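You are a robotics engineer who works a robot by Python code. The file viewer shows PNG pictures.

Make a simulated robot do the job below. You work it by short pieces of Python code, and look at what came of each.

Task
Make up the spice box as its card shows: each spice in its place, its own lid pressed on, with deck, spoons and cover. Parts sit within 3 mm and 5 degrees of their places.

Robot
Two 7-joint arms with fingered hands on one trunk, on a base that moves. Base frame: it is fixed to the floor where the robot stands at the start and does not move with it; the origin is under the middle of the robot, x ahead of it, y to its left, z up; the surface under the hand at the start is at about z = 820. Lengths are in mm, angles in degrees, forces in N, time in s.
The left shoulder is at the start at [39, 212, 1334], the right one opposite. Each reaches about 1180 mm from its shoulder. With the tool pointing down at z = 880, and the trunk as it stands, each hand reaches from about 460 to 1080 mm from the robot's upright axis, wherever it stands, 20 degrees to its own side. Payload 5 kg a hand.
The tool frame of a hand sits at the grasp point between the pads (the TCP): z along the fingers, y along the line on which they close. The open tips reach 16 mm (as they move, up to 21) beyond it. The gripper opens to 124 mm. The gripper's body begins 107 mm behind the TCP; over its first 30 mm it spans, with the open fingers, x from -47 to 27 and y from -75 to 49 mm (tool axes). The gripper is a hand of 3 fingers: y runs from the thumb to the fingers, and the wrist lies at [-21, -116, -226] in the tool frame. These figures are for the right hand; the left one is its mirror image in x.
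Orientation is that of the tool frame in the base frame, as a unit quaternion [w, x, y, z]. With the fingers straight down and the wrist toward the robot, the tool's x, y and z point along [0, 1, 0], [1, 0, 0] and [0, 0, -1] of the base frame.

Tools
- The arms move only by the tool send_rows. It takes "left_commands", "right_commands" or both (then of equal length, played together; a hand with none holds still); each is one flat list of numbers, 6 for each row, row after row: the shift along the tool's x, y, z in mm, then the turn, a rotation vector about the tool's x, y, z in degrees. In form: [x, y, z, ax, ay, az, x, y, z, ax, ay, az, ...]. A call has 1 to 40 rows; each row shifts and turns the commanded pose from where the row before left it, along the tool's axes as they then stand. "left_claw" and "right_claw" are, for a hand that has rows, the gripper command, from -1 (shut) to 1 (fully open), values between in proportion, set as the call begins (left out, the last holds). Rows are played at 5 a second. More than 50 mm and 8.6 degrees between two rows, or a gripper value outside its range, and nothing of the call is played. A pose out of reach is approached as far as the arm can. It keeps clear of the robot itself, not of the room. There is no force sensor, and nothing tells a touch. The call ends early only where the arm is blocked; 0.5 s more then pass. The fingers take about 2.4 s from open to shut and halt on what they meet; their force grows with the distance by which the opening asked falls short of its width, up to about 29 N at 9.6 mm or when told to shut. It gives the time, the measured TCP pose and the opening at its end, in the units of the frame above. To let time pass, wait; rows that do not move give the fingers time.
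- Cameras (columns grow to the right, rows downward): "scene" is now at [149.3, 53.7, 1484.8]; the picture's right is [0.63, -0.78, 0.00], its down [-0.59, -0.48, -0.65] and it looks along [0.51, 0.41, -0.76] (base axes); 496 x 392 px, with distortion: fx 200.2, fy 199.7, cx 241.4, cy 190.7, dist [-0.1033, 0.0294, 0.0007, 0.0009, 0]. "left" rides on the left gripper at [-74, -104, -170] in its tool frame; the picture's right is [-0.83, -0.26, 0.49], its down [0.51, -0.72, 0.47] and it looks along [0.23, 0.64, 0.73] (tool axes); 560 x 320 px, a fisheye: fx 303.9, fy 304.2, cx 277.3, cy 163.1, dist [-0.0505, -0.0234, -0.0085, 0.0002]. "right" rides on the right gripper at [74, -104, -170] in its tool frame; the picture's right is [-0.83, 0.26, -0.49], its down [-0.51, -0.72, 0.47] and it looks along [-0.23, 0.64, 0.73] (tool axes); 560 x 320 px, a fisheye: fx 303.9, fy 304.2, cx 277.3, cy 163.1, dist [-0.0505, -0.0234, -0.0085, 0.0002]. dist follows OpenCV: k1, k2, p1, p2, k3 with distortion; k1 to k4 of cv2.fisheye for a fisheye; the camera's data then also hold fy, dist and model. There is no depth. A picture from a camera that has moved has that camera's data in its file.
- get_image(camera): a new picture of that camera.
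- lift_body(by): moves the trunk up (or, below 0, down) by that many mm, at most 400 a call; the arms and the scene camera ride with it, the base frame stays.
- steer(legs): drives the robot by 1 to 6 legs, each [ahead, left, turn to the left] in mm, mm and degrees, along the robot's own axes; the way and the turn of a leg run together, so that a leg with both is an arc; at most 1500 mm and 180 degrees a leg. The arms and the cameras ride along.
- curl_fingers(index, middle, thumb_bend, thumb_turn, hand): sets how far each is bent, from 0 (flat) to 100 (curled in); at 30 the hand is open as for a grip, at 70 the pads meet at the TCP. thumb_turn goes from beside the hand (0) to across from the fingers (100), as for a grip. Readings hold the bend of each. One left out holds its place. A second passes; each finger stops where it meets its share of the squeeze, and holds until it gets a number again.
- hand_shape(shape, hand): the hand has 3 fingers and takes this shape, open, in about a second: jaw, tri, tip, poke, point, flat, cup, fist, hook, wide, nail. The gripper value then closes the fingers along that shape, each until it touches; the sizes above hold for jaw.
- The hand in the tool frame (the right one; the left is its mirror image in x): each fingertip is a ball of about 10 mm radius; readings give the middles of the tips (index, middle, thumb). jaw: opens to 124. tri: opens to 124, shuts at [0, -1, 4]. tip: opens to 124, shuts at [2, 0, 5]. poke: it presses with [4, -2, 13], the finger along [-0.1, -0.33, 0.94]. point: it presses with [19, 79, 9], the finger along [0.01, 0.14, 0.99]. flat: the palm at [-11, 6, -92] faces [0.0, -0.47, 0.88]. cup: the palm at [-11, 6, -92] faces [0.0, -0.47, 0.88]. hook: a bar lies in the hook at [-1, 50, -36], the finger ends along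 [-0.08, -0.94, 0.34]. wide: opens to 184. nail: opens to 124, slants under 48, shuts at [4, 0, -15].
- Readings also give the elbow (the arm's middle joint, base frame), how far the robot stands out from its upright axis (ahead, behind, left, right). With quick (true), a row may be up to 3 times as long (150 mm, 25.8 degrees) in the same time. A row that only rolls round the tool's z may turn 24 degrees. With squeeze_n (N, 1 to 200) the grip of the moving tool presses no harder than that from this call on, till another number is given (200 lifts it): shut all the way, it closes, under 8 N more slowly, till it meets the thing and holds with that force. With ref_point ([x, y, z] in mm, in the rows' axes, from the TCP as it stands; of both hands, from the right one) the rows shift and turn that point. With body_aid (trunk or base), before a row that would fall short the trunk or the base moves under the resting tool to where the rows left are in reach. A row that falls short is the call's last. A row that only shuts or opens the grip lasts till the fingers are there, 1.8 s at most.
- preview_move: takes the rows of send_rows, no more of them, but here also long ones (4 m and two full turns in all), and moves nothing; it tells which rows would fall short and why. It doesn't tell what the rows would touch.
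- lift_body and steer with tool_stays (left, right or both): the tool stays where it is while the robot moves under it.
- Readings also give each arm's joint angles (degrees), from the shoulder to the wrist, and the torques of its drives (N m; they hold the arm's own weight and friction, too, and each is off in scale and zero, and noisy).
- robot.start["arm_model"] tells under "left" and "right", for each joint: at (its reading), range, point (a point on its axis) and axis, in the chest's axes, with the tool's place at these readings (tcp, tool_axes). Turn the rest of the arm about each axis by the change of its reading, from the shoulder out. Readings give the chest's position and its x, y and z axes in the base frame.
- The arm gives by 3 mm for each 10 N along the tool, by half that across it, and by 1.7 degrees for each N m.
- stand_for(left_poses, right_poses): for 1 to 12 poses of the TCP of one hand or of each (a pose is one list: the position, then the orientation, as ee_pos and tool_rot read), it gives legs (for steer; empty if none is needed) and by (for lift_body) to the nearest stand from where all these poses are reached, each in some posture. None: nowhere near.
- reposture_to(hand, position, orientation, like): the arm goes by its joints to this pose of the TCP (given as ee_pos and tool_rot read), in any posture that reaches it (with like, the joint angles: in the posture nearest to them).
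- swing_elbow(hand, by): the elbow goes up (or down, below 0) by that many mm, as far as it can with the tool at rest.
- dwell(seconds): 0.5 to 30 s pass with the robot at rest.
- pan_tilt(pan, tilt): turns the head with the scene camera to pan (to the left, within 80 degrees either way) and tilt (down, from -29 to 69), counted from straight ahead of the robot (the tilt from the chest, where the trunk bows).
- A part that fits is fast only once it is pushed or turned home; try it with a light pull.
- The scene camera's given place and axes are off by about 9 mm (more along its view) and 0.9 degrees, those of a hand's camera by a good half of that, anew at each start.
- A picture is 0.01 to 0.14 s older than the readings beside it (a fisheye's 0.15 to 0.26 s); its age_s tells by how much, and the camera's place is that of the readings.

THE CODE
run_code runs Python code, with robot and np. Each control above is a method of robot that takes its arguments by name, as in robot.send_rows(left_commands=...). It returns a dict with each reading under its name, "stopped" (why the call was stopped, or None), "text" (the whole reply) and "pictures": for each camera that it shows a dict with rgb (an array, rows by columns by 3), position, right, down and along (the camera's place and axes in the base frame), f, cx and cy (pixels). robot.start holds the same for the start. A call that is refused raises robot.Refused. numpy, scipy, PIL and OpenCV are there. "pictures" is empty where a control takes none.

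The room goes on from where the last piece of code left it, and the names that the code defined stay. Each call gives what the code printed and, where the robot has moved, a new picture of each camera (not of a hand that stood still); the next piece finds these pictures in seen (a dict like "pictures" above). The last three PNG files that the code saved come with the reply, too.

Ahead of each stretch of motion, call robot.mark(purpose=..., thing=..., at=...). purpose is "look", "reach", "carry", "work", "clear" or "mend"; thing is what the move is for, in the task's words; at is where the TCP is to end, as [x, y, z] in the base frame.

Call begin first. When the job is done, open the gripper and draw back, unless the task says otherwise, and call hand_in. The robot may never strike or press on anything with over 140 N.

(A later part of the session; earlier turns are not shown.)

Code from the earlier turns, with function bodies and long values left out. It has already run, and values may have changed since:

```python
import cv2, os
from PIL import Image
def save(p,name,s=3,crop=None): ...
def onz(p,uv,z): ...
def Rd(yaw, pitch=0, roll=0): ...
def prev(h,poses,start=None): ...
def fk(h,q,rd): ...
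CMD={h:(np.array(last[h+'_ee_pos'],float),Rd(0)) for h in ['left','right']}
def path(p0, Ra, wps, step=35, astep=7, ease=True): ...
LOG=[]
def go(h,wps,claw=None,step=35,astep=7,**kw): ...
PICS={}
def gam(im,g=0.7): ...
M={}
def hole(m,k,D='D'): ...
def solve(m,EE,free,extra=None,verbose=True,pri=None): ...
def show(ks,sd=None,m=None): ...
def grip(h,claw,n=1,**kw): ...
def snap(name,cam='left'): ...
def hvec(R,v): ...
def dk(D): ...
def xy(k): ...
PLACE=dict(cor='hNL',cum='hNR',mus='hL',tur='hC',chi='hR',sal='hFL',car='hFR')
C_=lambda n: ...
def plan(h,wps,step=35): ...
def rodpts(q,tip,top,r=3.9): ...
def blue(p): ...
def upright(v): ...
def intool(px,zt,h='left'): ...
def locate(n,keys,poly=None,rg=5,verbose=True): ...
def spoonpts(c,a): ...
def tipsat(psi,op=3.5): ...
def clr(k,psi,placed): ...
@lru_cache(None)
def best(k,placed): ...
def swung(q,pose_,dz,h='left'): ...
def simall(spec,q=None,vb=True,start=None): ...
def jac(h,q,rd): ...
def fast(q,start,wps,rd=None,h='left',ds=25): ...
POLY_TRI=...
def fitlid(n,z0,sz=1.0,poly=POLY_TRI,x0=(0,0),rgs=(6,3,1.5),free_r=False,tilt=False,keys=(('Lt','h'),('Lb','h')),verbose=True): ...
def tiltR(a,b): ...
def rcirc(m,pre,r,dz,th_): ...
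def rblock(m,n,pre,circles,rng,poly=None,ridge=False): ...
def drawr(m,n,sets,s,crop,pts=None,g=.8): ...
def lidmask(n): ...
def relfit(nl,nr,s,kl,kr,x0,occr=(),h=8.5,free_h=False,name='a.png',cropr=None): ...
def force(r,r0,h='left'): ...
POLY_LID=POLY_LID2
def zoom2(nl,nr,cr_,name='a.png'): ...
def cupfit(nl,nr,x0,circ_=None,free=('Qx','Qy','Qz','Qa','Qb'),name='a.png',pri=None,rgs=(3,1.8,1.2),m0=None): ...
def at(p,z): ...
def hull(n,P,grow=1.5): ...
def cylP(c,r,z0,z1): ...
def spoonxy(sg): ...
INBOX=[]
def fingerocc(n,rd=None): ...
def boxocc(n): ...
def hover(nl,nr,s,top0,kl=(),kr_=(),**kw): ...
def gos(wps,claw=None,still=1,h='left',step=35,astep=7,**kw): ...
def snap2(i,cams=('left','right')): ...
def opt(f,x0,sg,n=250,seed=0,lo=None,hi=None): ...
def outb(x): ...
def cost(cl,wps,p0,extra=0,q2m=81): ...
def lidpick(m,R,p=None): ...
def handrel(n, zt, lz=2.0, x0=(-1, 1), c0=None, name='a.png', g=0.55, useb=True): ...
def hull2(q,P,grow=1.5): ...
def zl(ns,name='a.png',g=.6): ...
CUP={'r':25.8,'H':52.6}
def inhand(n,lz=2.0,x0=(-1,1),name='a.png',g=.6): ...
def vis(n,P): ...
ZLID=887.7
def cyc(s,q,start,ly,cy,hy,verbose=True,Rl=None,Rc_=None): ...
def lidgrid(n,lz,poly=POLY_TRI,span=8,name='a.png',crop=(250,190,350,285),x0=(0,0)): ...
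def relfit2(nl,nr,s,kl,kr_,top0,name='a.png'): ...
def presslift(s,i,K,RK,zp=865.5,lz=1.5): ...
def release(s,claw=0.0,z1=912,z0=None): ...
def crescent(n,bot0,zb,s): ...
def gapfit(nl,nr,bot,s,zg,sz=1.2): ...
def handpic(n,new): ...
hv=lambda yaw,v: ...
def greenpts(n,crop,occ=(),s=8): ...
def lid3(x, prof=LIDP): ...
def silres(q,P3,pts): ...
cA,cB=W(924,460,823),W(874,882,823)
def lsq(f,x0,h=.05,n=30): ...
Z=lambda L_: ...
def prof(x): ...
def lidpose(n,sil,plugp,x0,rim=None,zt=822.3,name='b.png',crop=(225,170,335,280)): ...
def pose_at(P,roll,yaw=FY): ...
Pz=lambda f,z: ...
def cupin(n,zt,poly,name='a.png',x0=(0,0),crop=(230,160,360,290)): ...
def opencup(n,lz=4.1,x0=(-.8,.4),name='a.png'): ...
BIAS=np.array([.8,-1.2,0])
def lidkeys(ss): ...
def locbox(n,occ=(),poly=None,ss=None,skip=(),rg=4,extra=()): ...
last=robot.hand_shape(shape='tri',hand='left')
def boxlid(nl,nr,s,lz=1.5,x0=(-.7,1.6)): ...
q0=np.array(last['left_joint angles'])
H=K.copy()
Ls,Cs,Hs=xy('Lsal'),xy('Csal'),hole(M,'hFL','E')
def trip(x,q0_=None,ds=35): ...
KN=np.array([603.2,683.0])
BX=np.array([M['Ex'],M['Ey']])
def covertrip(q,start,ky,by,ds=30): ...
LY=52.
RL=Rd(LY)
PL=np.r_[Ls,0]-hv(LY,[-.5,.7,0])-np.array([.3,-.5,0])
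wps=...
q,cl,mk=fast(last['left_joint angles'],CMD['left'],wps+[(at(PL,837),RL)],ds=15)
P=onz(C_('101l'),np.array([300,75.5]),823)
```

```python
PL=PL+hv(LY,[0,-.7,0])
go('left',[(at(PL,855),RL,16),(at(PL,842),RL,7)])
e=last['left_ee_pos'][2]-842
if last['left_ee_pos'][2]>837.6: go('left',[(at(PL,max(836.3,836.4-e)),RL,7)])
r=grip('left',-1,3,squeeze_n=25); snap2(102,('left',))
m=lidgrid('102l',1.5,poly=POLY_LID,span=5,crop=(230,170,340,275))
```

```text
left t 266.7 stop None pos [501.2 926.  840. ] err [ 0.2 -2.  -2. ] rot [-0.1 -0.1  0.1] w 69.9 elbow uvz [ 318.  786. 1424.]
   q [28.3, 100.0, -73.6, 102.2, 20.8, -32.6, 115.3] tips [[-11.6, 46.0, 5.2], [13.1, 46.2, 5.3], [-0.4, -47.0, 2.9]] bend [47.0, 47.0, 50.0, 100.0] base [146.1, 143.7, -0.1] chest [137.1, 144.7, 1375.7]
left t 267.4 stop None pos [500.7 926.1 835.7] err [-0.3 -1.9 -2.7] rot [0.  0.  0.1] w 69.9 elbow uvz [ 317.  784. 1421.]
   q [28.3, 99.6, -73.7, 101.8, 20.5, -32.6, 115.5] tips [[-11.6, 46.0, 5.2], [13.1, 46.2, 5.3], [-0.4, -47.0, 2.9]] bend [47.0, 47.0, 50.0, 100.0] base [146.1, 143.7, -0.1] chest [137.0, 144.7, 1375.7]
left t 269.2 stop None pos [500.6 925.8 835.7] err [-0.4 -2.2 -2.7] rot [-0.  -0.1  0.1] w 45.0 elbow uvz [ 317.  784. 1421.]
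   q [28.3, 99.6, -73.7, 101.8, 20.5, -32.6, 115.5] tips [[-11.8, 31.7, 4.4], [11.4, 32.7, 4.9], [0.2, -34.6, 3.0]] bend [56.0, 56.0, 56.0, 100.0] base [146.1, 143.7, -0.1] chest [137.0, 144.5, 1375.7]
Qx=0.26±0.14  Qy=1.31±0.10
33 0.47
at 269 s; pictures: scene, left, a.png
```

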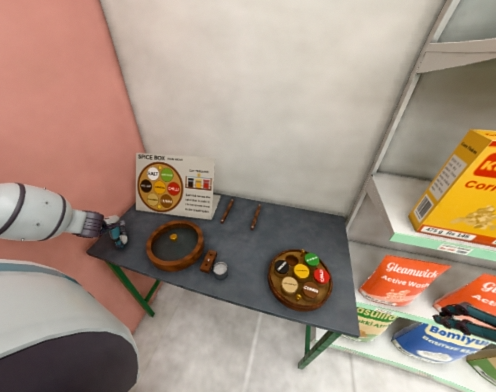

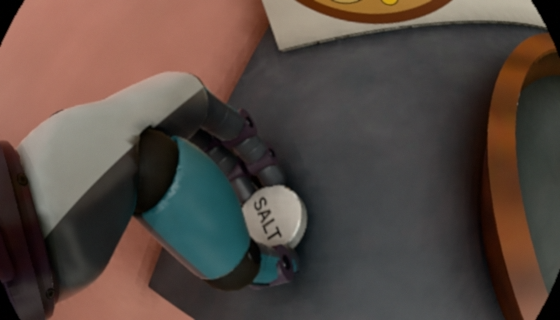

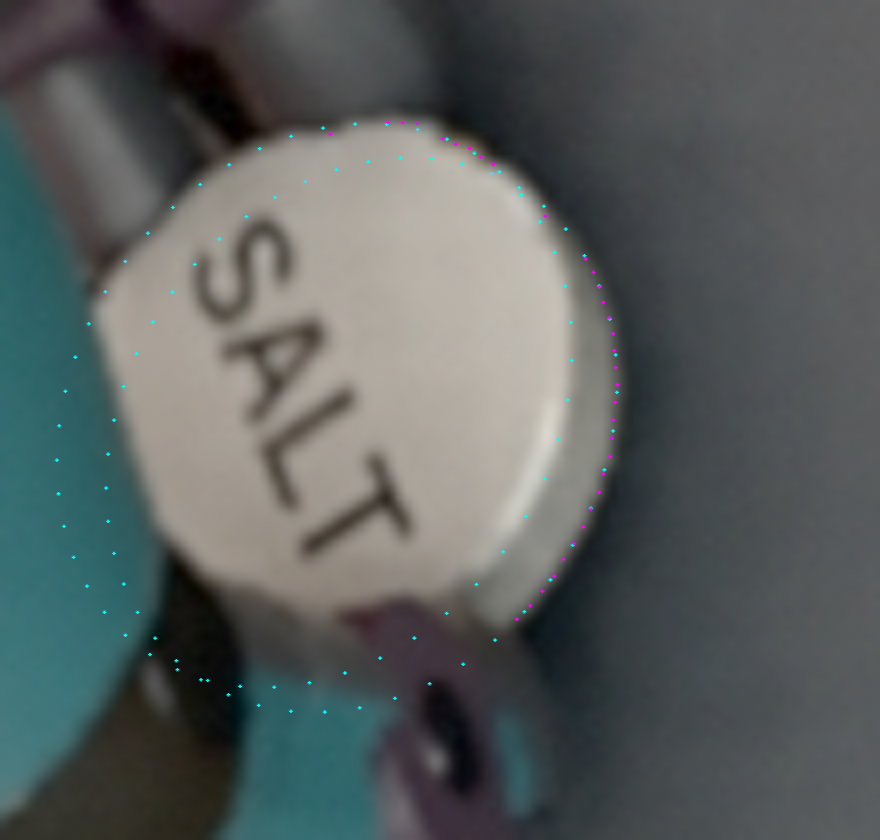

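```python
print(last['left_ee_pos'], last['left_gripper_width'], last['left_joint angles'])
print(xy('Csal'), M['Cz'], M['Cr'], CUP)
```

```text
[500.6, 925.8, 835.7] 45.0 [28.3, 99.6, -73.7, 101.8, 20.5, -32.6, 115.5]
[585.8 445. ] 869.9421103418543 25.226538432213378 {'r': 25.8, 'H': 52.6}
at 269 s; pictures: none, as the robot has not moved
```

```python
Cs=np.array(xy('Csal')); Hs=np.array(hole(M,PLACE['sal'],'E')); print(Cs,Hs)
q=np.array(last['left_joint angles'])
for yc in (8,10.7):
    wps=[(at(PL,880),RL),(at(PL+[5,-60,0],920),Rd(48)),(np.array([530,720,930.]),Rd(36)),(np.array([570,520,915.]),Rd(16)),(at(Cs,888),Rd(yc)),(at(Cs,865),Rd(yc)),(at(Cs,893),Rd(yc)),(np.array([640,400,925.]),Rd(10.7)),(np.array([715,330,928.]),Rd(10.7)),(at(Hs,926),Rd(10.7)),(at(Hs,883),Rd(10.7))]
    qq,cl,mk=fast(q,CMD['left'],wps); print(qq.round(),cl,mk[4],mk[-1])
o=prev('left',[(w[0],w[1]) for w in wps]); print(o['text'])
```

```text
[585.8 445. ] [754.  219.3]
[ 49.  36. -65. 114.  16. -88.  75.] {'jl': 6, 'q2': 107, 'lsh': 33, 'rsh': 241, 'wall': 75, 'tab': 110, 'body': 195} [ 389.  752. 1253.] [ 552.  510. 1079.]
[ 49.  36. -65. 114.  16. -88.  75.] {'jl': 6, 'q2': 107, 'lsh': 33, 'rsh': 241, 'wall': 75, 'tab': 110, 'body': 195} [ 390.  750. 1249.] [ 552.  510. 1079.]
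every row is in reach
left fingertips at the last pose, as now bent (base frame): [[787.0, 213.0, 877.0], [784.0, 237.0, 877.0], [721.0, 213.0, 879.0]]
at 269 s; pictures: scene
```

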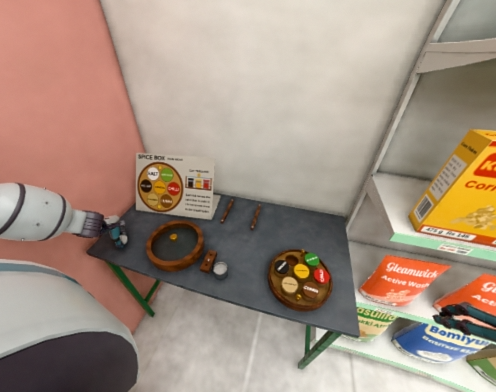

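```python
robot.mark(purpose='carry',thing='salt lid',at=list(at(Cs,888)))
RK=Rd(10.7)
gos([(at(PL,850),RL,6),(at(PL,880),RL,15),(at(PL+[5,-60,0],920),Rd(48),30),(np.array([530,720,930.]),Rd(36),35),(np.array([570,520,915.]),Rd(16),35),(at(Cs,900),RK,25),(at(Cs,888),RK,8)],still=3)
print(last['stopped'],last['left_ee_pos'],last['left_gripper_width'],last['left_joint angles'])
snap2(103)
o=handrel('103l',last['left_ee_pos'][2]+0.8,lz=2.0,x0=(-.3,1.4))
```

```text
left t 274.7 stop None pos [586.1 444.6 886. ] err [ 0.3 -0.4 -2. ] rot [-0.2 -0.3  0.2] w 44.6 elbow uvz [ 398.  739. 1228.]
   q [33.3, 74.2, -61.5, 136.3, 14.5, -69.5, 84.4] tips [[-11.8, 31.7, 4.4], [11.4, 32.7, 4.9], [0.2, -34.6, 3.0]] bend [56.0, 56.0, 56.0, 100.0] base [146.1, 143.6, -0.1] chest [141.5, 144.7, 1373.1]
None [586.1, 444.6, 886.0] 44.6 [33.3, 74.2, -61.5, 136.3, 14.5, -69.5, 84.4]
Qx=-0.73±0.13  Qy=0.95±0.09
rim 16 cup-lid (hand frame) [0.8 0.1] sd [0.3 0.3]
foot 7 cup-lid (hand frame) [ 0.6 -0.1] sd [0.3 0.3]
at 275 s; pictures: scene, left, a.png
```

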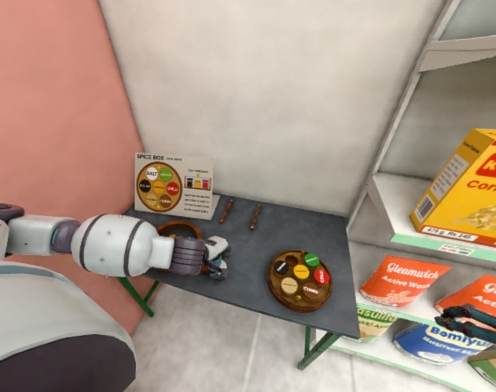

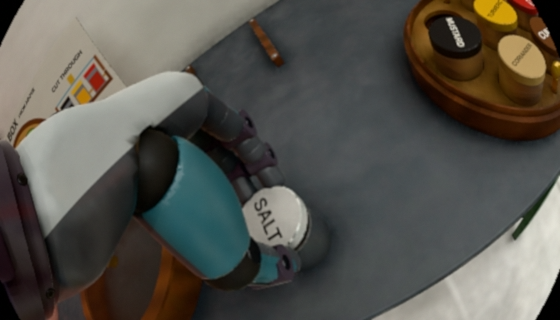

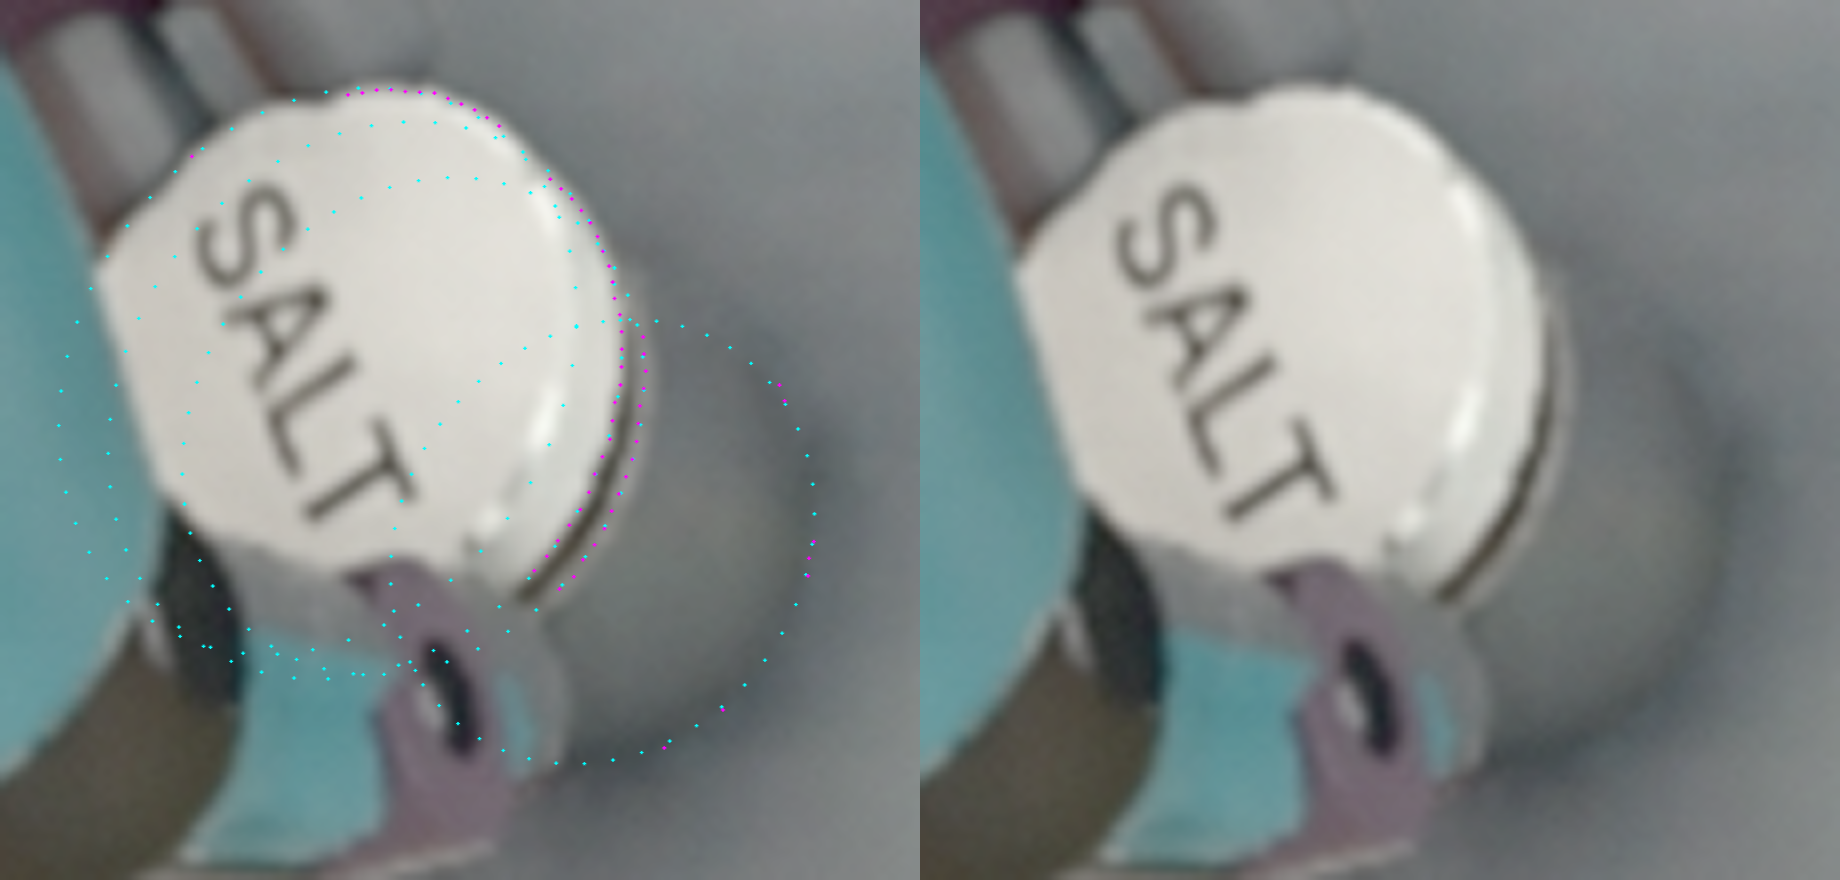

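```python
rfree=last
K=at(Cs,888)+hvec(RK,[.8,.05,0]); print(K)
robot.mark(purpose='work',thing='salt lid onto its cup',at=list(at(K,865)))
gos([(at(K,884),RK,4),(at(K,875),RK,4)],still=2); print(force(last,rfree))
snap2(104)
o=handrel('104l',last['left_ee_pos'][2]+0.8,lz=2.0,x0=(-.7,1.0))
```

```text
[586.6 445.2 888. ]
left t 276.2 stop None pos [586.4 444.4 877.7] err [-0.2 -0.8  2.7] rot [-0.1 -0.3  0.2] w 44.6 elbow uvz [ 402.  740. 1226.]
   q [32.7, 73.5, -61.7, 135.3, 13.7, -69.0, 84.5] tips [[-11.8, 31.7, 4.4], [11.9, 31.4, 5.2], [0.2, -34.6, 3.0]] bend [57.0, 56.0, 56.0, 100.0] base [146.1, 143.7, -0.1] chest [139.8, 143.4, 1373.6]
(array([-1.4, -1.3,  6.7]), array([-0.2,  0.1,  0.3, -0.1,  0.5,  0.4, -0. ]))
Qx=-0.50±0.14  Qy=1.14±0.09
rim 0 cup-lid (hand frame) [0. 0.] sd [5. 5.]
foot 9 cup-lid (hand frame) [0.3 0.3] sd [0.4 0.2]
at 276 s; pictures: scene, left, a.png
```

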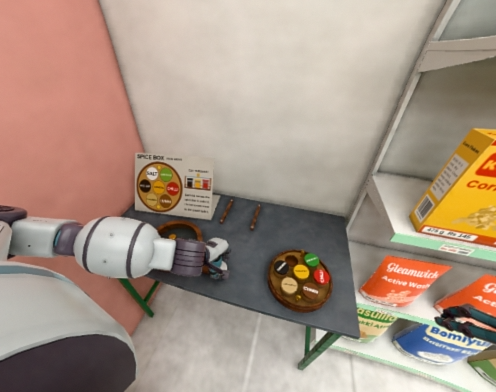

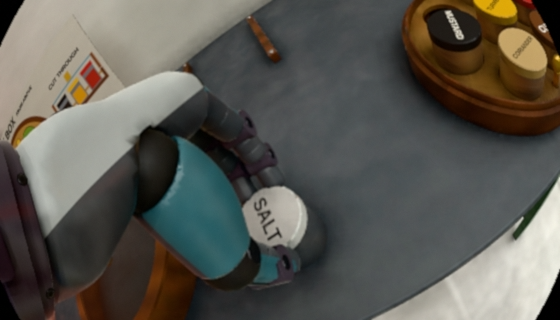

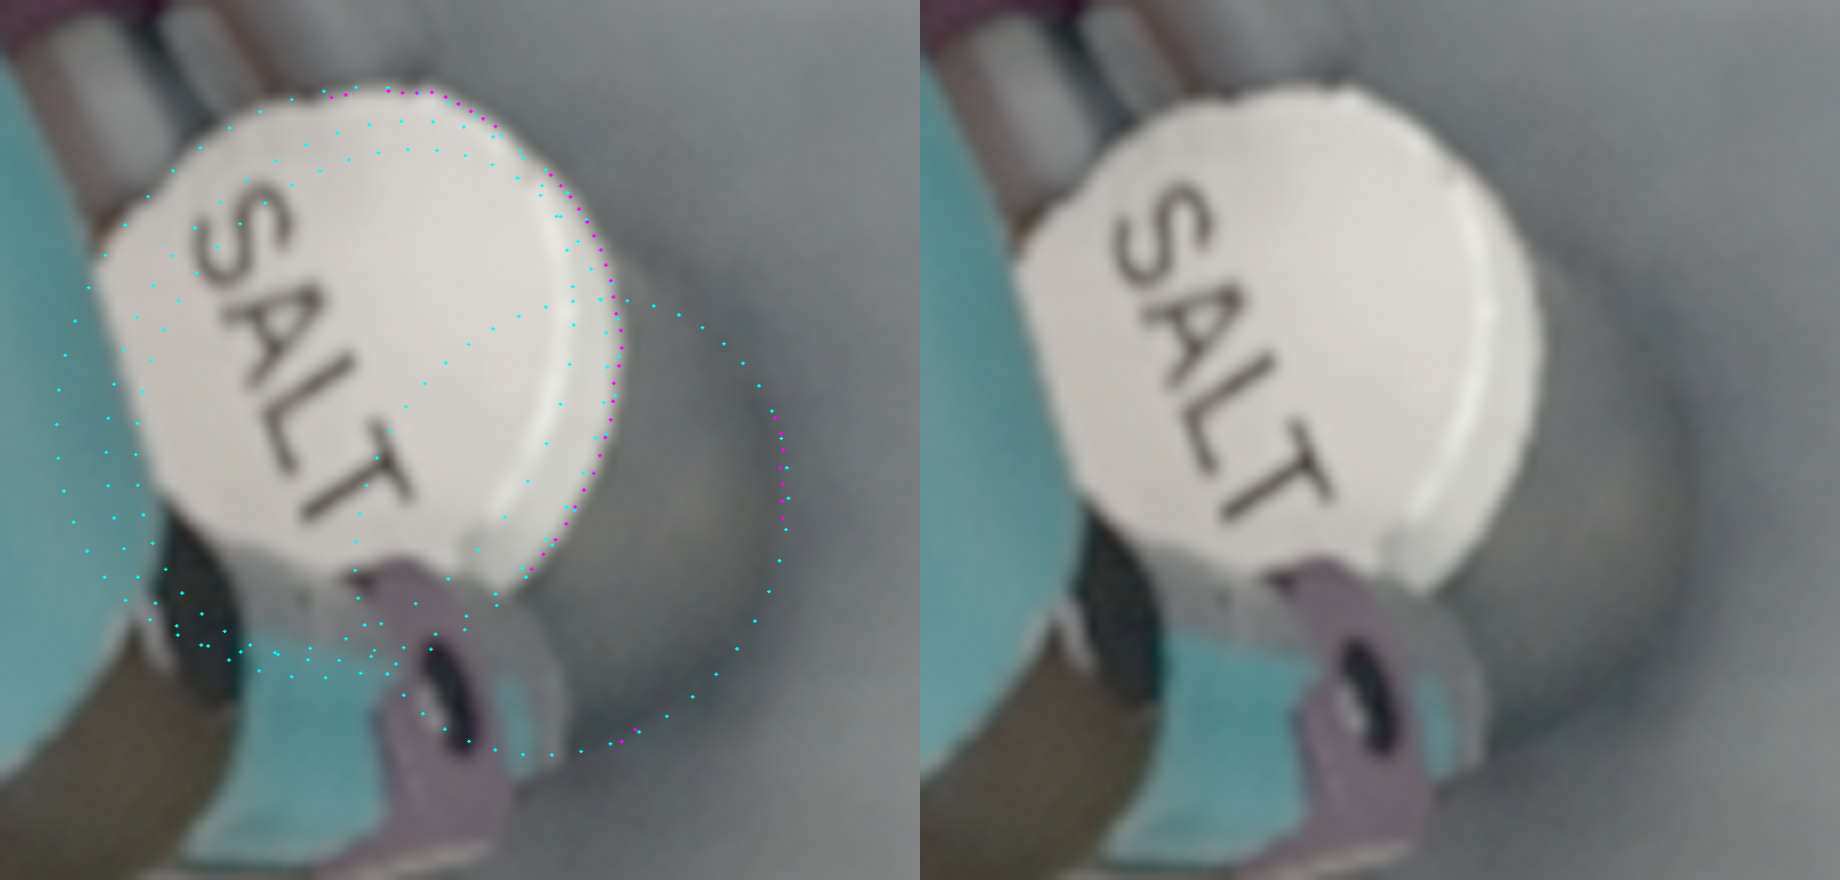

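```python
mi=presslift('sal',105,K,RK,zp=865.0,lz=1.5)
print(last['left_ee_pos'],last['left_gripper_width'])
```

```text
left t 277.0 stop None pos [587.1 442.9 874.8] err [ 0.5 -2.3  9.8] rot [-0.2 -0.6  0.2] w 45.1 elbow uvz [ 398.  739. 1222.]
   q [32.3, 73.3, -61.6, 134.9, 13.1, -68.5, 84.6] tips [[-11.5, 29.8, 3.9], [12.8, 31.2, 4.2], [0.2, -34.5, 3.1]] bend [57.0, 57.0, 56.0, 100.0] base [146.1, 143.7, -0.1] chest [137.6, 143.1, 1372.7]
(array([-3.7, -0.8, 23.1]), array([ 1.1,  0. , -0.9, -0.1,  0.6, -0.1, -0. ]))
left t 278.2 stop None pos [586.7 444.4 891.7] err [ 0.1 -0.8 -1.3] rot [-0.2 -0.4  0.2] w 44.3 elbow uvz [ 400.  739. 1232.]
   q [33.1, 74.3, -60.5, 136.7, 15.3, -69.9, 83.9] tips [[-12.3, 30.1, 4.5], [11.5, 31.9, 4.5], [0.2, -34.5, 3.1]] bend [57.0, 56.0, 57.0, 100.0] base [146.1, 143.6, -0.1] chest [141.2, 142.5, 1372.1]
Qx=-0.10±0.14  Qy=1.50±0.10  Qa=1.29±0.36  Qb=0.85±0.40
bottom [ -1.3   0.7 -51.1] 60
[586.7, 444.4, 891.7] 44.3
at 278 s; pictures: scene, left, a.png
```

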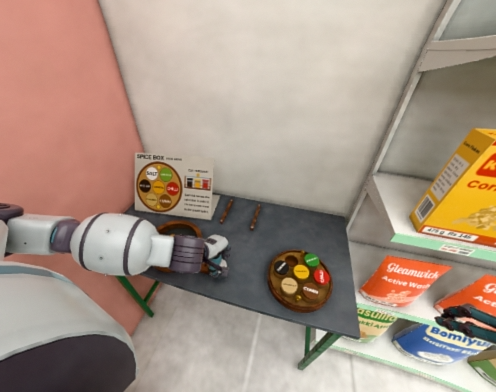

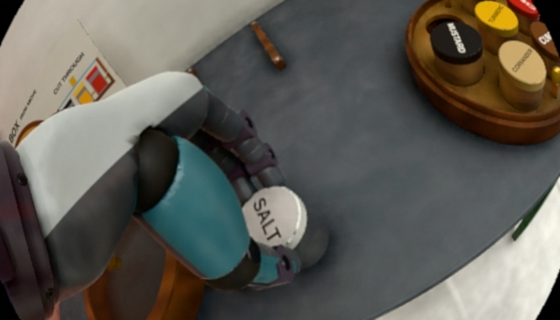

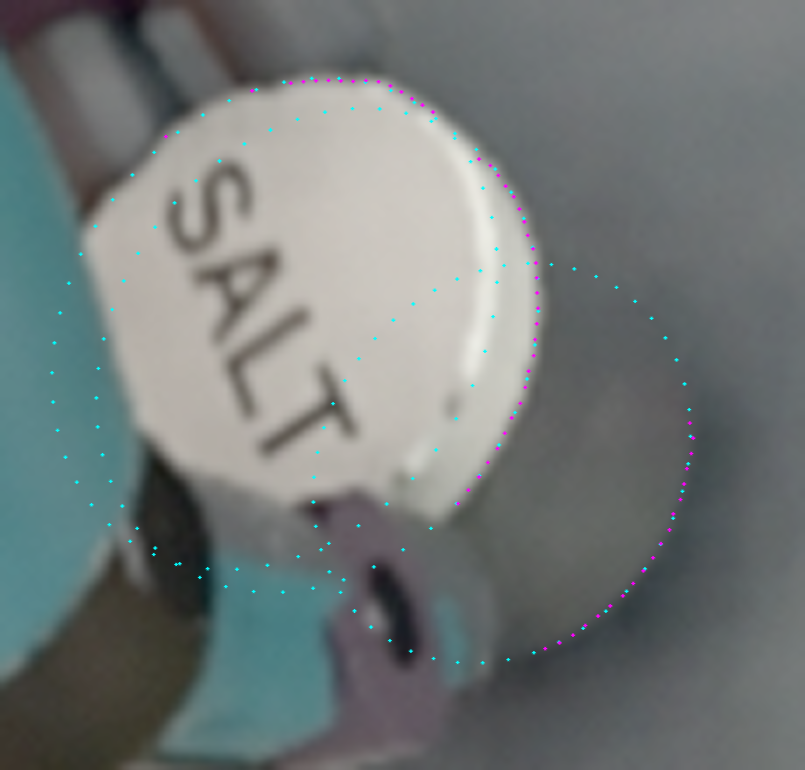

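```python
for s in INBOX+['sal']: print(s,np.round(hole(M,PLACE[s],'E'),1))
print([ (k,np.round(hole(M,k,'E'),1)) for k in set(k[1] for k in dk('E')) if k is not None and str(k) not in PLACE.values()][:5])
print(BIAS if 'BIAS' in globals() else None)
H=at(Hs,906)-at(hvec(RK,mi['bot']),0)-np.array([1,-1.3,0]); print(H)
def segd(a,b,c):
    a,b,c=map(lambda v:np.array(v[:2],float),(a,b,c)); t=np.clip((c-a)@(b-a)/((b-a)@(b-a)),0,1); return np.linalg.norm(a+t*(b-a)-c)
for via in ([715,330],[725,320],[735,300]):
    print(via,[ (s,round(segd(via,H,hole(M,PLACE[s],'E'))-27.3-25.8,1)) for s in ('mus','tur')])
```

```text
cor [634.8 196.6]
cum [647.9 127.9]
tur [700.9 173.6]
mus [687.9 242.4]
chi [714.  104.8]
car [767.  150.5]
sal [754.  219.3]
[]
[ 0.8 -1.2  0. ]
[754.4 220.1 906. ]
[715, 330] [('mus', np.float64(2.0)), ('tur', np.float64(17.7))]
[725, 320] [('mus', np.float64(4.4)), ('tur', np.float64(17.7))]
[735, 300] [('mus', np.float64(6.3)), ('tur', np.float64(17.7))]
at 278 s; pictures: none, as the robot has not moved
```

```python
H=at(Hs,906)-at(hvec(RK,mi['bot']),0)-np.array([.9,-1.25,0]); print(H)
wps=[(np.array([610,420,918.]),RK,25),(np.array([690,310,946.]),RK,35),(at(H+[-6,14,0],946),RK,35),(at(H,934),RK,18),(at(H,906),RK,12)]
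qq,cl,mk=fast(np.array(last['left_joint angles']),CMD['left'],wps); print(qq.round(),cl,mk[-1])
assert cl['jl']>=3 and cl['lsh']>25
robot.mark(purpose='carry',thing='salt cup',at=list(at(H,883)))
gos(wps,still=3); snap2(106)
mi2=inhand('106l',lz=1.5,name='b.png')
```

```text
[754.5 220.1 906. ]
[ 51.  37. -64. 116.  17. -91.  75.] {'jl': 6, 'q2': 72, 'lsh': 164, 'rsh': 241, 'wall': 120, 'tab': 112, 'body': 199} [ 560.  511. 1082.]
left t 281.8 stop None pos [755.3 219.5 904.9] err [ 0.8 -0.6 -1.1] rot [-0.2 -0.3  0.2] w 44.3 elbow uvz [ 558.  513. 1083.]
   q [51.2, 36.7, -64.7, 115.7, 17.3, -90.1, 75.6] tips [[-12.3, 30.1, 4.5], [11.5, 31.9, 4.5], [0.2, -34.5, 3.1]] bend [57.0, 56.0, 57.0, 100.0] base [146.1, 143.7, -0.1] chest [140.1, 143.9, 1373.9]
Qx=-0.10±0.13  Qy=1.52±0.09  Qa=1.55±0.29  Qb=1.01±0.22
bottom [ -1.5   0.6 -51.1] 68
at 282 s; pictures: scene, left, b.png
```

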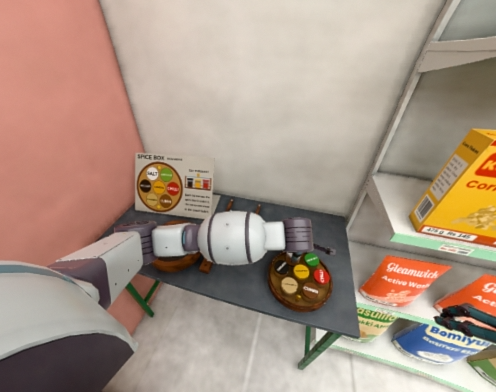

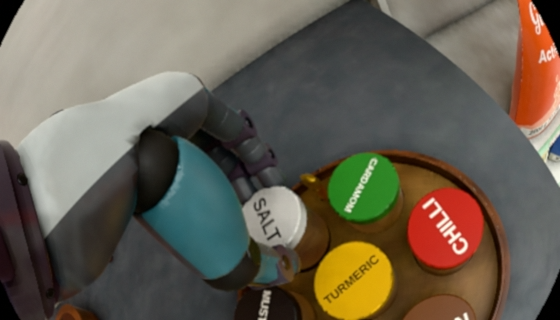

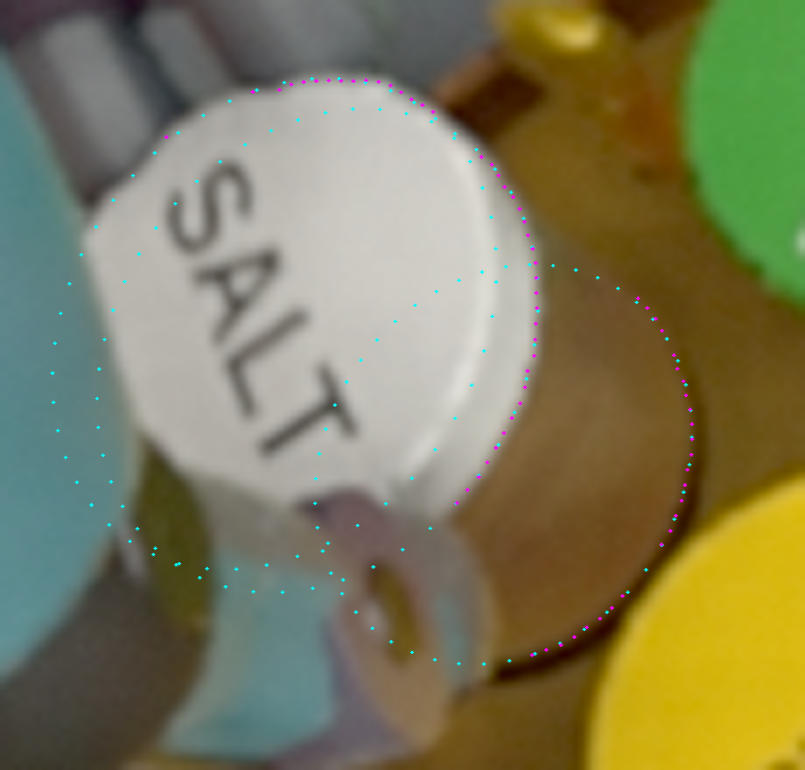

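```python
tp0=np.array(last['left_ee_pos'])
occ=[hull('106l',cylP(at(tp0,0)[:2],28,850,908),2)]
tp,tR=locbox('106l',occ,POLY_LID)
print('true-cmd',(tp-CMD['left'][0]).round(1))
bot=tp+hvec(tR,mi2['bot']); print('bot',bot.round(1),'bot-hole',(bot[:2]-Hs).round(2)); print({k:M[k] for k in M if k.startswith('E')})
Image.fromarray(cv2.resize(gam(PICS['106r']['rgb'],.7),None,fx=2.5,fy=2.5,interpolation=cv2.INTER_CUBIC)).save('a.png')
```

```text
{'106l': (199, 0.38)}
true-cmd [ 1.6 -1.  -1.1]
bot [754.8 219.2 853.8] bot-hole [ 0.8 -0.1]
{'Ex': np.float64(700.9444325303509), 'Ey': np.float64(173.57569290850026), 'Ez': np.float64(850.4899883966965), 'Ea': np.float64(10.758603394321417)}
at 282 s; pictures: a.png
```

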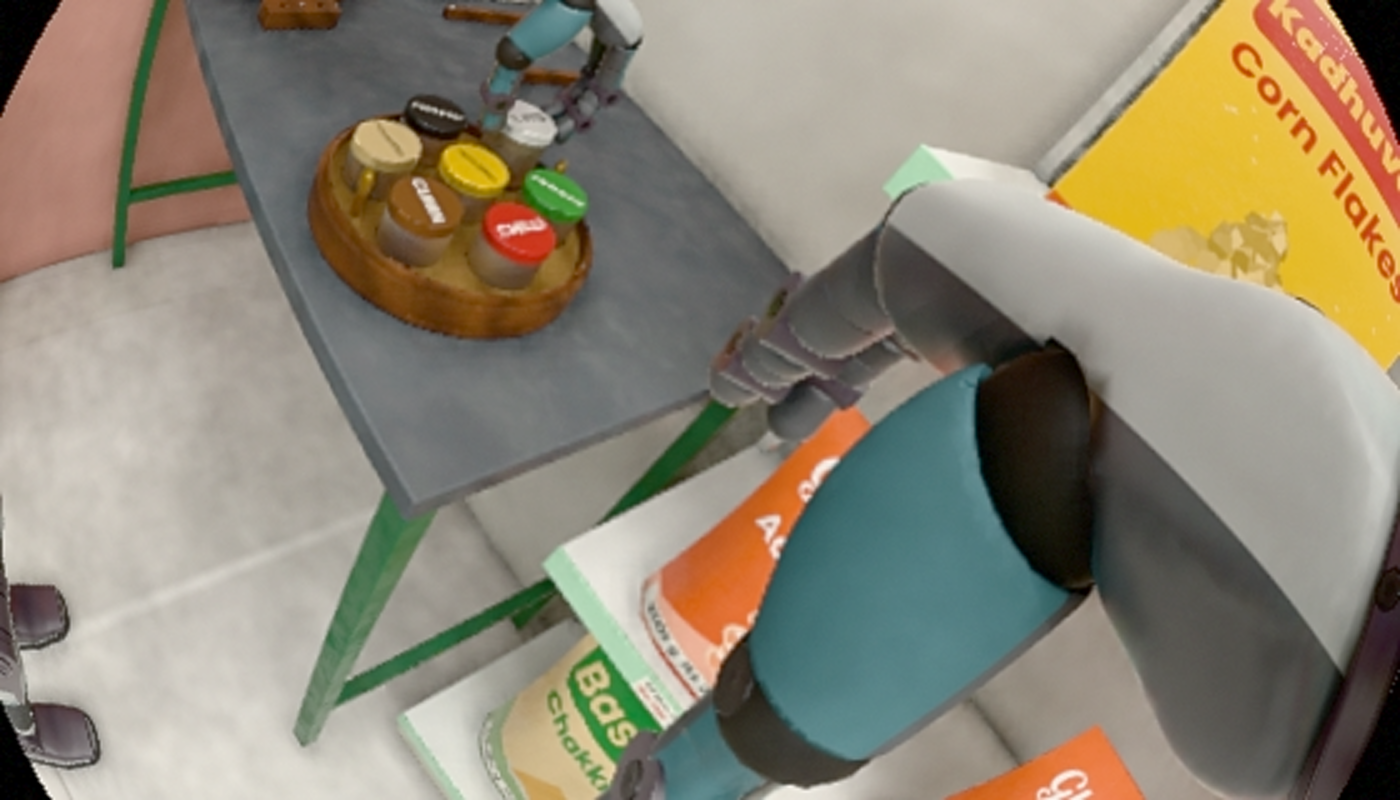

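```python
g=gapfit('106l',None,bot,'sal',bot[2]-M['Ez'])
A=crescent('106l',bot,bot[2],'sal'); print(A.round(2))
```

```text
[31]
cup-hole [1.3 0.2 3. ] sd [0.4 0.4 1.2] res 0.43
[[183.    3.6  -1.1  -0.1  -0.4   1.1]
 [186.    3.7  -1.1  -0.1  -0.4   1.1]
 [189.    3.4  -1.1  -0.2  -0.4   1.1]
 [192.    3.3  -1.1  -0.2  -0.4   1.1]
 [195.    3.5  -1.1  -0.3  -0.5   1.1]
 [198.    4.5  -1.   -0.3  -0.5   1.1]
 [201.    4.4  -1.   -0.4  -0.5   1.1]
 [204.    4.   -1.   -0.5  -0.5   1.1]
 [207.    3.6  -1.   -0.5  -0.5   1.1]
 [210.    3.1  -0.9  -0.6  -0.5   1.1]
 [213.    3.   -0.9  -0.6  -0.5   1.1]
 [216.    2.8  -0.9  -0.6  -0.5   1.1]
 [219.    2.9  -0.8  -0.7  -0.5   1.1]
 [222.    2.9  -0.8  -0.7  -0.5   1.1]
 [225.    2.9  -0.8  -0.8  -0.5   1.1]
 [228.    3.3  -0.7  -0.8  -0.5   1.1]
 [231.    3.6  -0.7  -0.8  -0.5   1.1]
 [234.    3.7  -0.6  -0.9  -0.5   1.1]
 [237.    4.   -0.6  -0.9  -0.5   1.1]
 [240.    3.   -0.6  -1.   -0.5   1.1]
 [243.    2.7  -0.5  -1.   -0.5   1.1]
 [246.    2.7  -0.5  -1.   -0.5   1.1]
 [249.    2.8  -0.4  -1.1  -0.5   1.1]
 [252.    2.8  -0.3  -1.1  -0.5   1.1]
 [255.    2.6  -0.3  -1.1  -0.5   1.1]
 [258.    2.4  -0.2  -1.1  -0.4   1.1]
 [261.    2.3  -0.2  -1.1  -0.4   1.1]
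 [264.    2.4  -0.1  -1.1  -0.4   1.1]
 [267.    2.4  -0.1  -1.1  -0.4   1.1]
 [270.    2.6   0.   -1.2  -0.3   1.2]
 [273.    2.1   0.1  -1.2  -0.3   1.2]]
at 282 s; pictures: none, as the robot has not moved
```

```python
rfree=last
H2=H+np.array([-1.2,0,0])
gos([(at(H2,904),RK,2),(at(H2,895),RK,4)],still=1); print(force(last,rfree))
if last['left_ee_pos'][2]<897.5:
    gos([(at(H2,883),RK,5)],still=2); print(force(last,rfree))
snap2(107)
```

```text
left t 283.2 stop None pos [753.6 219.8 892.8] err [ 0.3 -0.3 -2.2] rot [-0.2 -0.3  0.2] w 44.2 elbow uvz [ 551.  514. 1079.]
   q [50.4, 36.6, -65.1, 115.1, 16.4, -89.1, 75.8] tips [[-12.3, 30.1, 4.5], [11.5, 31.9, 4.5], [0.2, -34.5, 3.1]] bend [57.0, 56.0, 57.0, 100.0] base [146.1, 143.7, -0.1] chest [140.2, 143.9, 1373.9]
(array([-0.7, -0.6,  0.2]), array([-0.3, -0. ,  0.5, -0. ,  0.2,  0.1, -0.1]))
left t 284.3 stop None pos [754.1 220.  882.7] err [ 0.8 -0.1 -0.3] rot [-0.2 -0.4  0.2] w 44.7 elbow uvz [ 550.  512. 1073.]
   q [49.7, 36.5, -65.3, 114.4, 15.6, -88.3, 75.9] tips [[-12.3, 30.1, 4.4], [13.3, 31.4, 3.7], [0.2, -34.5, 3.1]] bend [57.0, 57.0, 57.0, 100.0] base [146.1, 143.6, -0.1] chest [138.2, 143.3, 1373.7]
(array([ 0.2, -1.5,  2.5]), array([-0.2, -0.1,  0.3, -0. ,  0.1, -0.1,  0. ]))
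at 284 s; pictures: scene, left
```

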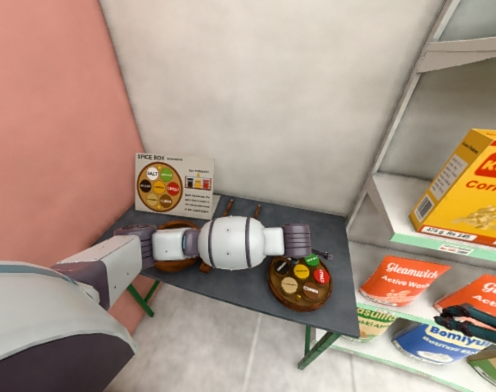

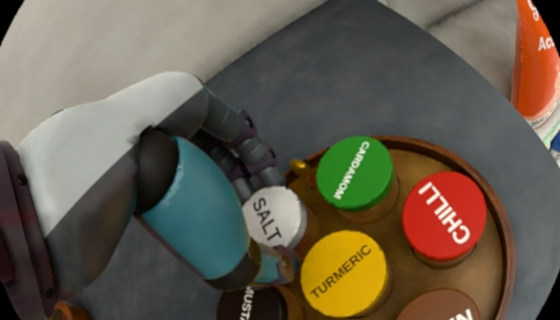

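```python
occ=[hull('107l',cylP(Hs,28,850,889),2)]
tp,tR=locbox('107l',occ,POLY_LID)
print('true',tp.round(1),'ZLID',ZLID)
mi3=inhand('107l',lz=1.5,name='b.png')
Image.fromarray(cv2.resize(gam(PICS['107r']['rgb'],.7)[20:140,110:260],None,fx=8,fy=8,interpolation=cv2.INTER_CUBIC)).save('a.png')
```

```text
{'107l': (222, 0.49)}
true [753.8 219.  884.5] ZLID 887.7
Qx=-0.24±0.17  Qy=1.59±0.12  Qa=1.15±0.96  Qb=1.23±0.77
bottom [ -1.3   0.5 -51.1] 35
at 284 s; pictures: b.png, a.png
```

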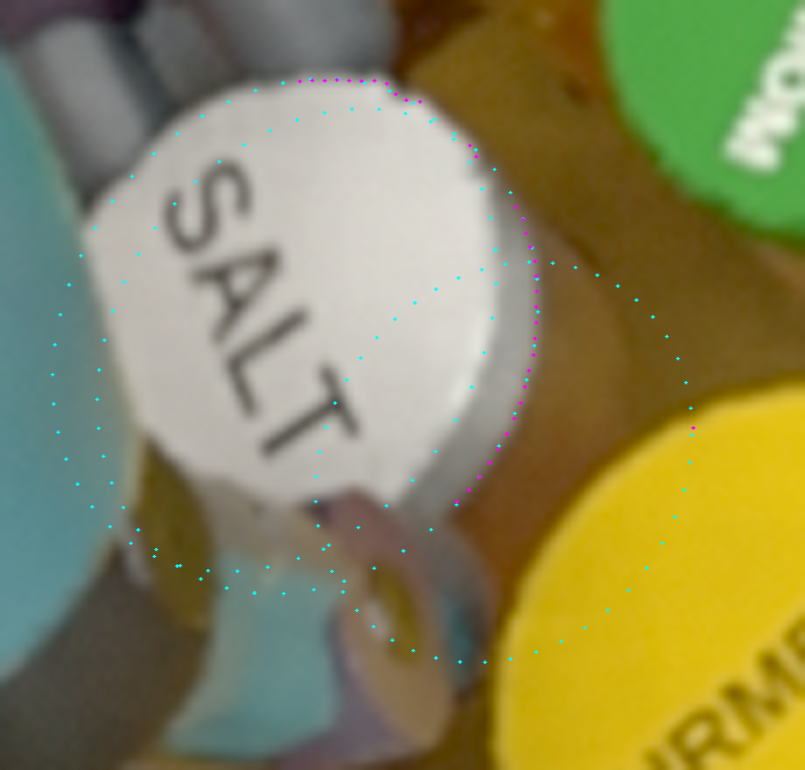

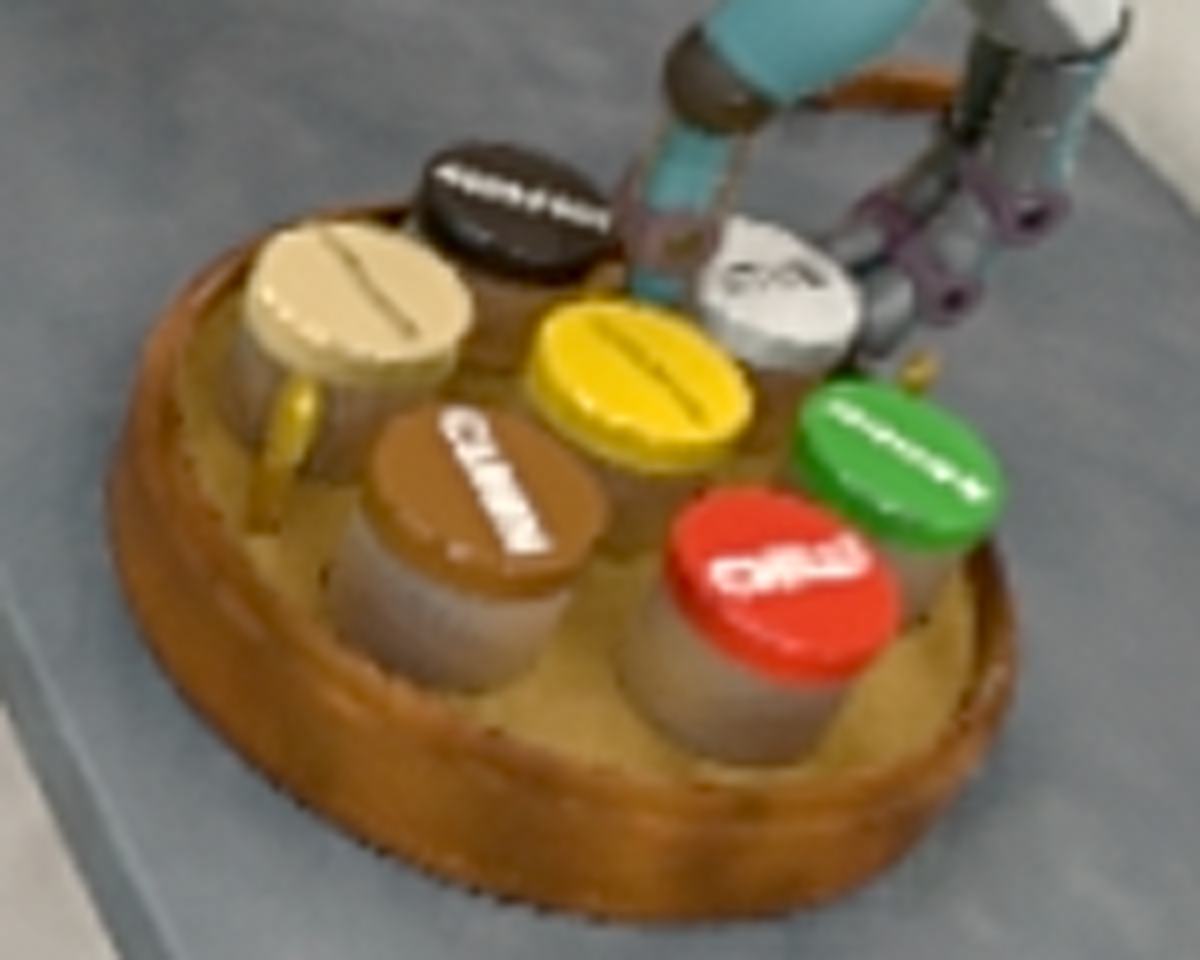

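```python
q=np.array(last['left_joint angles'])
print(KN,BX)
for ky,by in [(0,0),(10,0),(10,-10),(20,0),(25,5),(10,10),(30,10),(20,-10)]:
    print(ky,by,covertrip(q,CMD['left'],ky,by))
print({k:round(float(M[k]),1) for k in M if k[0] in 'XV' and len(k)<5})
```

```text
[603.2 683. ] [700.9 173.6]
0 0 (array([ 50.,  35., -65., 123.,  17., -91.,  69.]), {'jl': 9, 'q2': 99, 'lsh': 87, 'rsh': 242, 'wall': 77, 'tab': 106, 'body': 179}, array([ 328.,  783., 1403.]), array([ 559.,  501., 1078.]))
10 0 (array([ 50.,  35., -65., 123.,  17., -91.,  69.]), {'jl': 8, 'q2': 98, 'lsh': 90, 'rsh': 242, 'wall': 77, 'tab': 106, 'body': 179}, array([ 332.,  783., 1397.]), array([ 559.,  502., 1079.]))
10 -10 (array([ 50.,  38., -65., 123.,  21., -84.,  61.]), {'jl': 9, 'q2': 98, 'lsh': 90, 'rsh': 242, 'wall': 77, 'tab': 106, 'body': 189}, array([ 332.,  783., 1397.]), array([ 556.,  520., 1088.]))
20 0 (array([ 50.,  36., -66., 123.,  18., -91.,  70.]), {'jl': 8, 'q2': 97, 'lsh': 94, 'rsh': 242, 'wall': 78, 'tab': 106, 'body': 180}, array([ 337.,  782., 1388.]), array([ 560.,  502., 1080.]))
25 5 (array([ 50.,  34., -66., 122.,  16., -95.,  74.]), {'jl': 8, 'q2': 96, 'lsh': 97, 'rsh': 242, 'wall': 78, 'tab': 106, 'body': 176}, array([ 340.,  782., 1382.]), array([ 563.,  492., 1077.]))
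10 10 (array([ 50.,  33., -66., 122.,  15., -98.,  78.]), {'jl': 8, 'q2': 98, 'lsh': 90, 'rsh': 237, 'wall': 77, 'tab': 101, 'body': 172}, array([ 332.,  783., 1397.]), array([ 563.,  481., 1071.]))
30 10 (array([ 51.,  33., -67., 122.,  15., -98.,  78.]), {'jl': 8, 'q2': 95, 'lsh': 100, 'rsh': 237, 'wall': 78, 'tab': 104, 'body': 173}, array([ 344.,  781., 1374.]), array([ 566.,  482., 1074.]))
20 -10 (array([ 50.,  38., -65., 123.,  21., -84.,  61.]), {'jl': 8, 'q2': 97, 'lsh': 94, 'rsh': 242, 'wall': 78, 'tab': 106, 'body': 190}, array([ 337.,  782., 1388.]), array([ 557.,  521., 1090.]))
{'Xx': 700.4, 'Xy': 173.0, 'Xro': 112.0, 'Xzo': 859.0, 'Xrb': 117.1, 'Xzb': 822.9, 'Xri': 108.5, 'Xrs': 117.0, 'Xzs': 851.0, 'Xrl': 103.0, 'Xzl': 842.0, 'Xzf': 829.0}
at 284 s; pictures: none, as the robot has not moved
```

```python
release('sal',claw=-.13,z1=915,z0=884.0)
RN=Rd(10.7)
robot.mark(purpose='reach',thing='cover knob',at=list(at(KN,890)))
wps=[(np.array([748,245,938.]),RN,25),(np.array([690,420,945.]),RN,40),(at(KN+[10,-40],940),RN,40),(at(KN,922),RN,18)]
gos(wps,still=3); snap2(108); snap('108s','scene')
Image.fromarray(cv2.resize(gam(PICS['108r']['rgb'],.7)[20:140,110:260],None,fx=8,fy=8,interpolation=cv2.INTER_CUBIC)).save('a.png')
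Image.fromarray(cv2.resize(gam(PICS['108l']['rgb'],.6),None,fx=3,fy=3,interpolation=cv2.INTER_CUBIC)).save('b.png')
```

```text
left t 286.5 stop None pos [753.3 219.2 914.3] err [ 0.  -0.9 -0.7] rot [-0.2 -0.4  0.2] w 54.6 elbow uvz [ 561.  513. 1084.]
   q [51.8, 36.8, -64.4, 116.7, 17.8, -91.1, 75.6] tips [[-12.8, 35.6, 5.1], [12.2, 36.3, 3.9], [0.0, -37.9, 4.0]] bend [53.0, 53.0, 52.0, 100.0] base [146.1, 143.7, -0.1] chest [140.6, 144.4, 1372.1]
left t 290.4 stop None pos [601.9 682.8 919. ] err [-1.3 -0.2 -3. ] rot [-0.2 -0.3  0.2] w 54.6 elbow uvz [ 329.  778. 1409.]
   q [31.7, 98.1, -60.4, 121.6, 28.6, -33.6, 76.9] tips [[-12.8, 35.6, 5.1], [12.1, 36.8, 4.6], [0.0, -37.9, 4.0]] bend [53.0, 53.0, 52.0, 100.0] base [146.1, 143.6, -0.1] chest [140.6, 144.3, 1372.1]
at 290 s; pictures: scene, left, a.png, b.png
```

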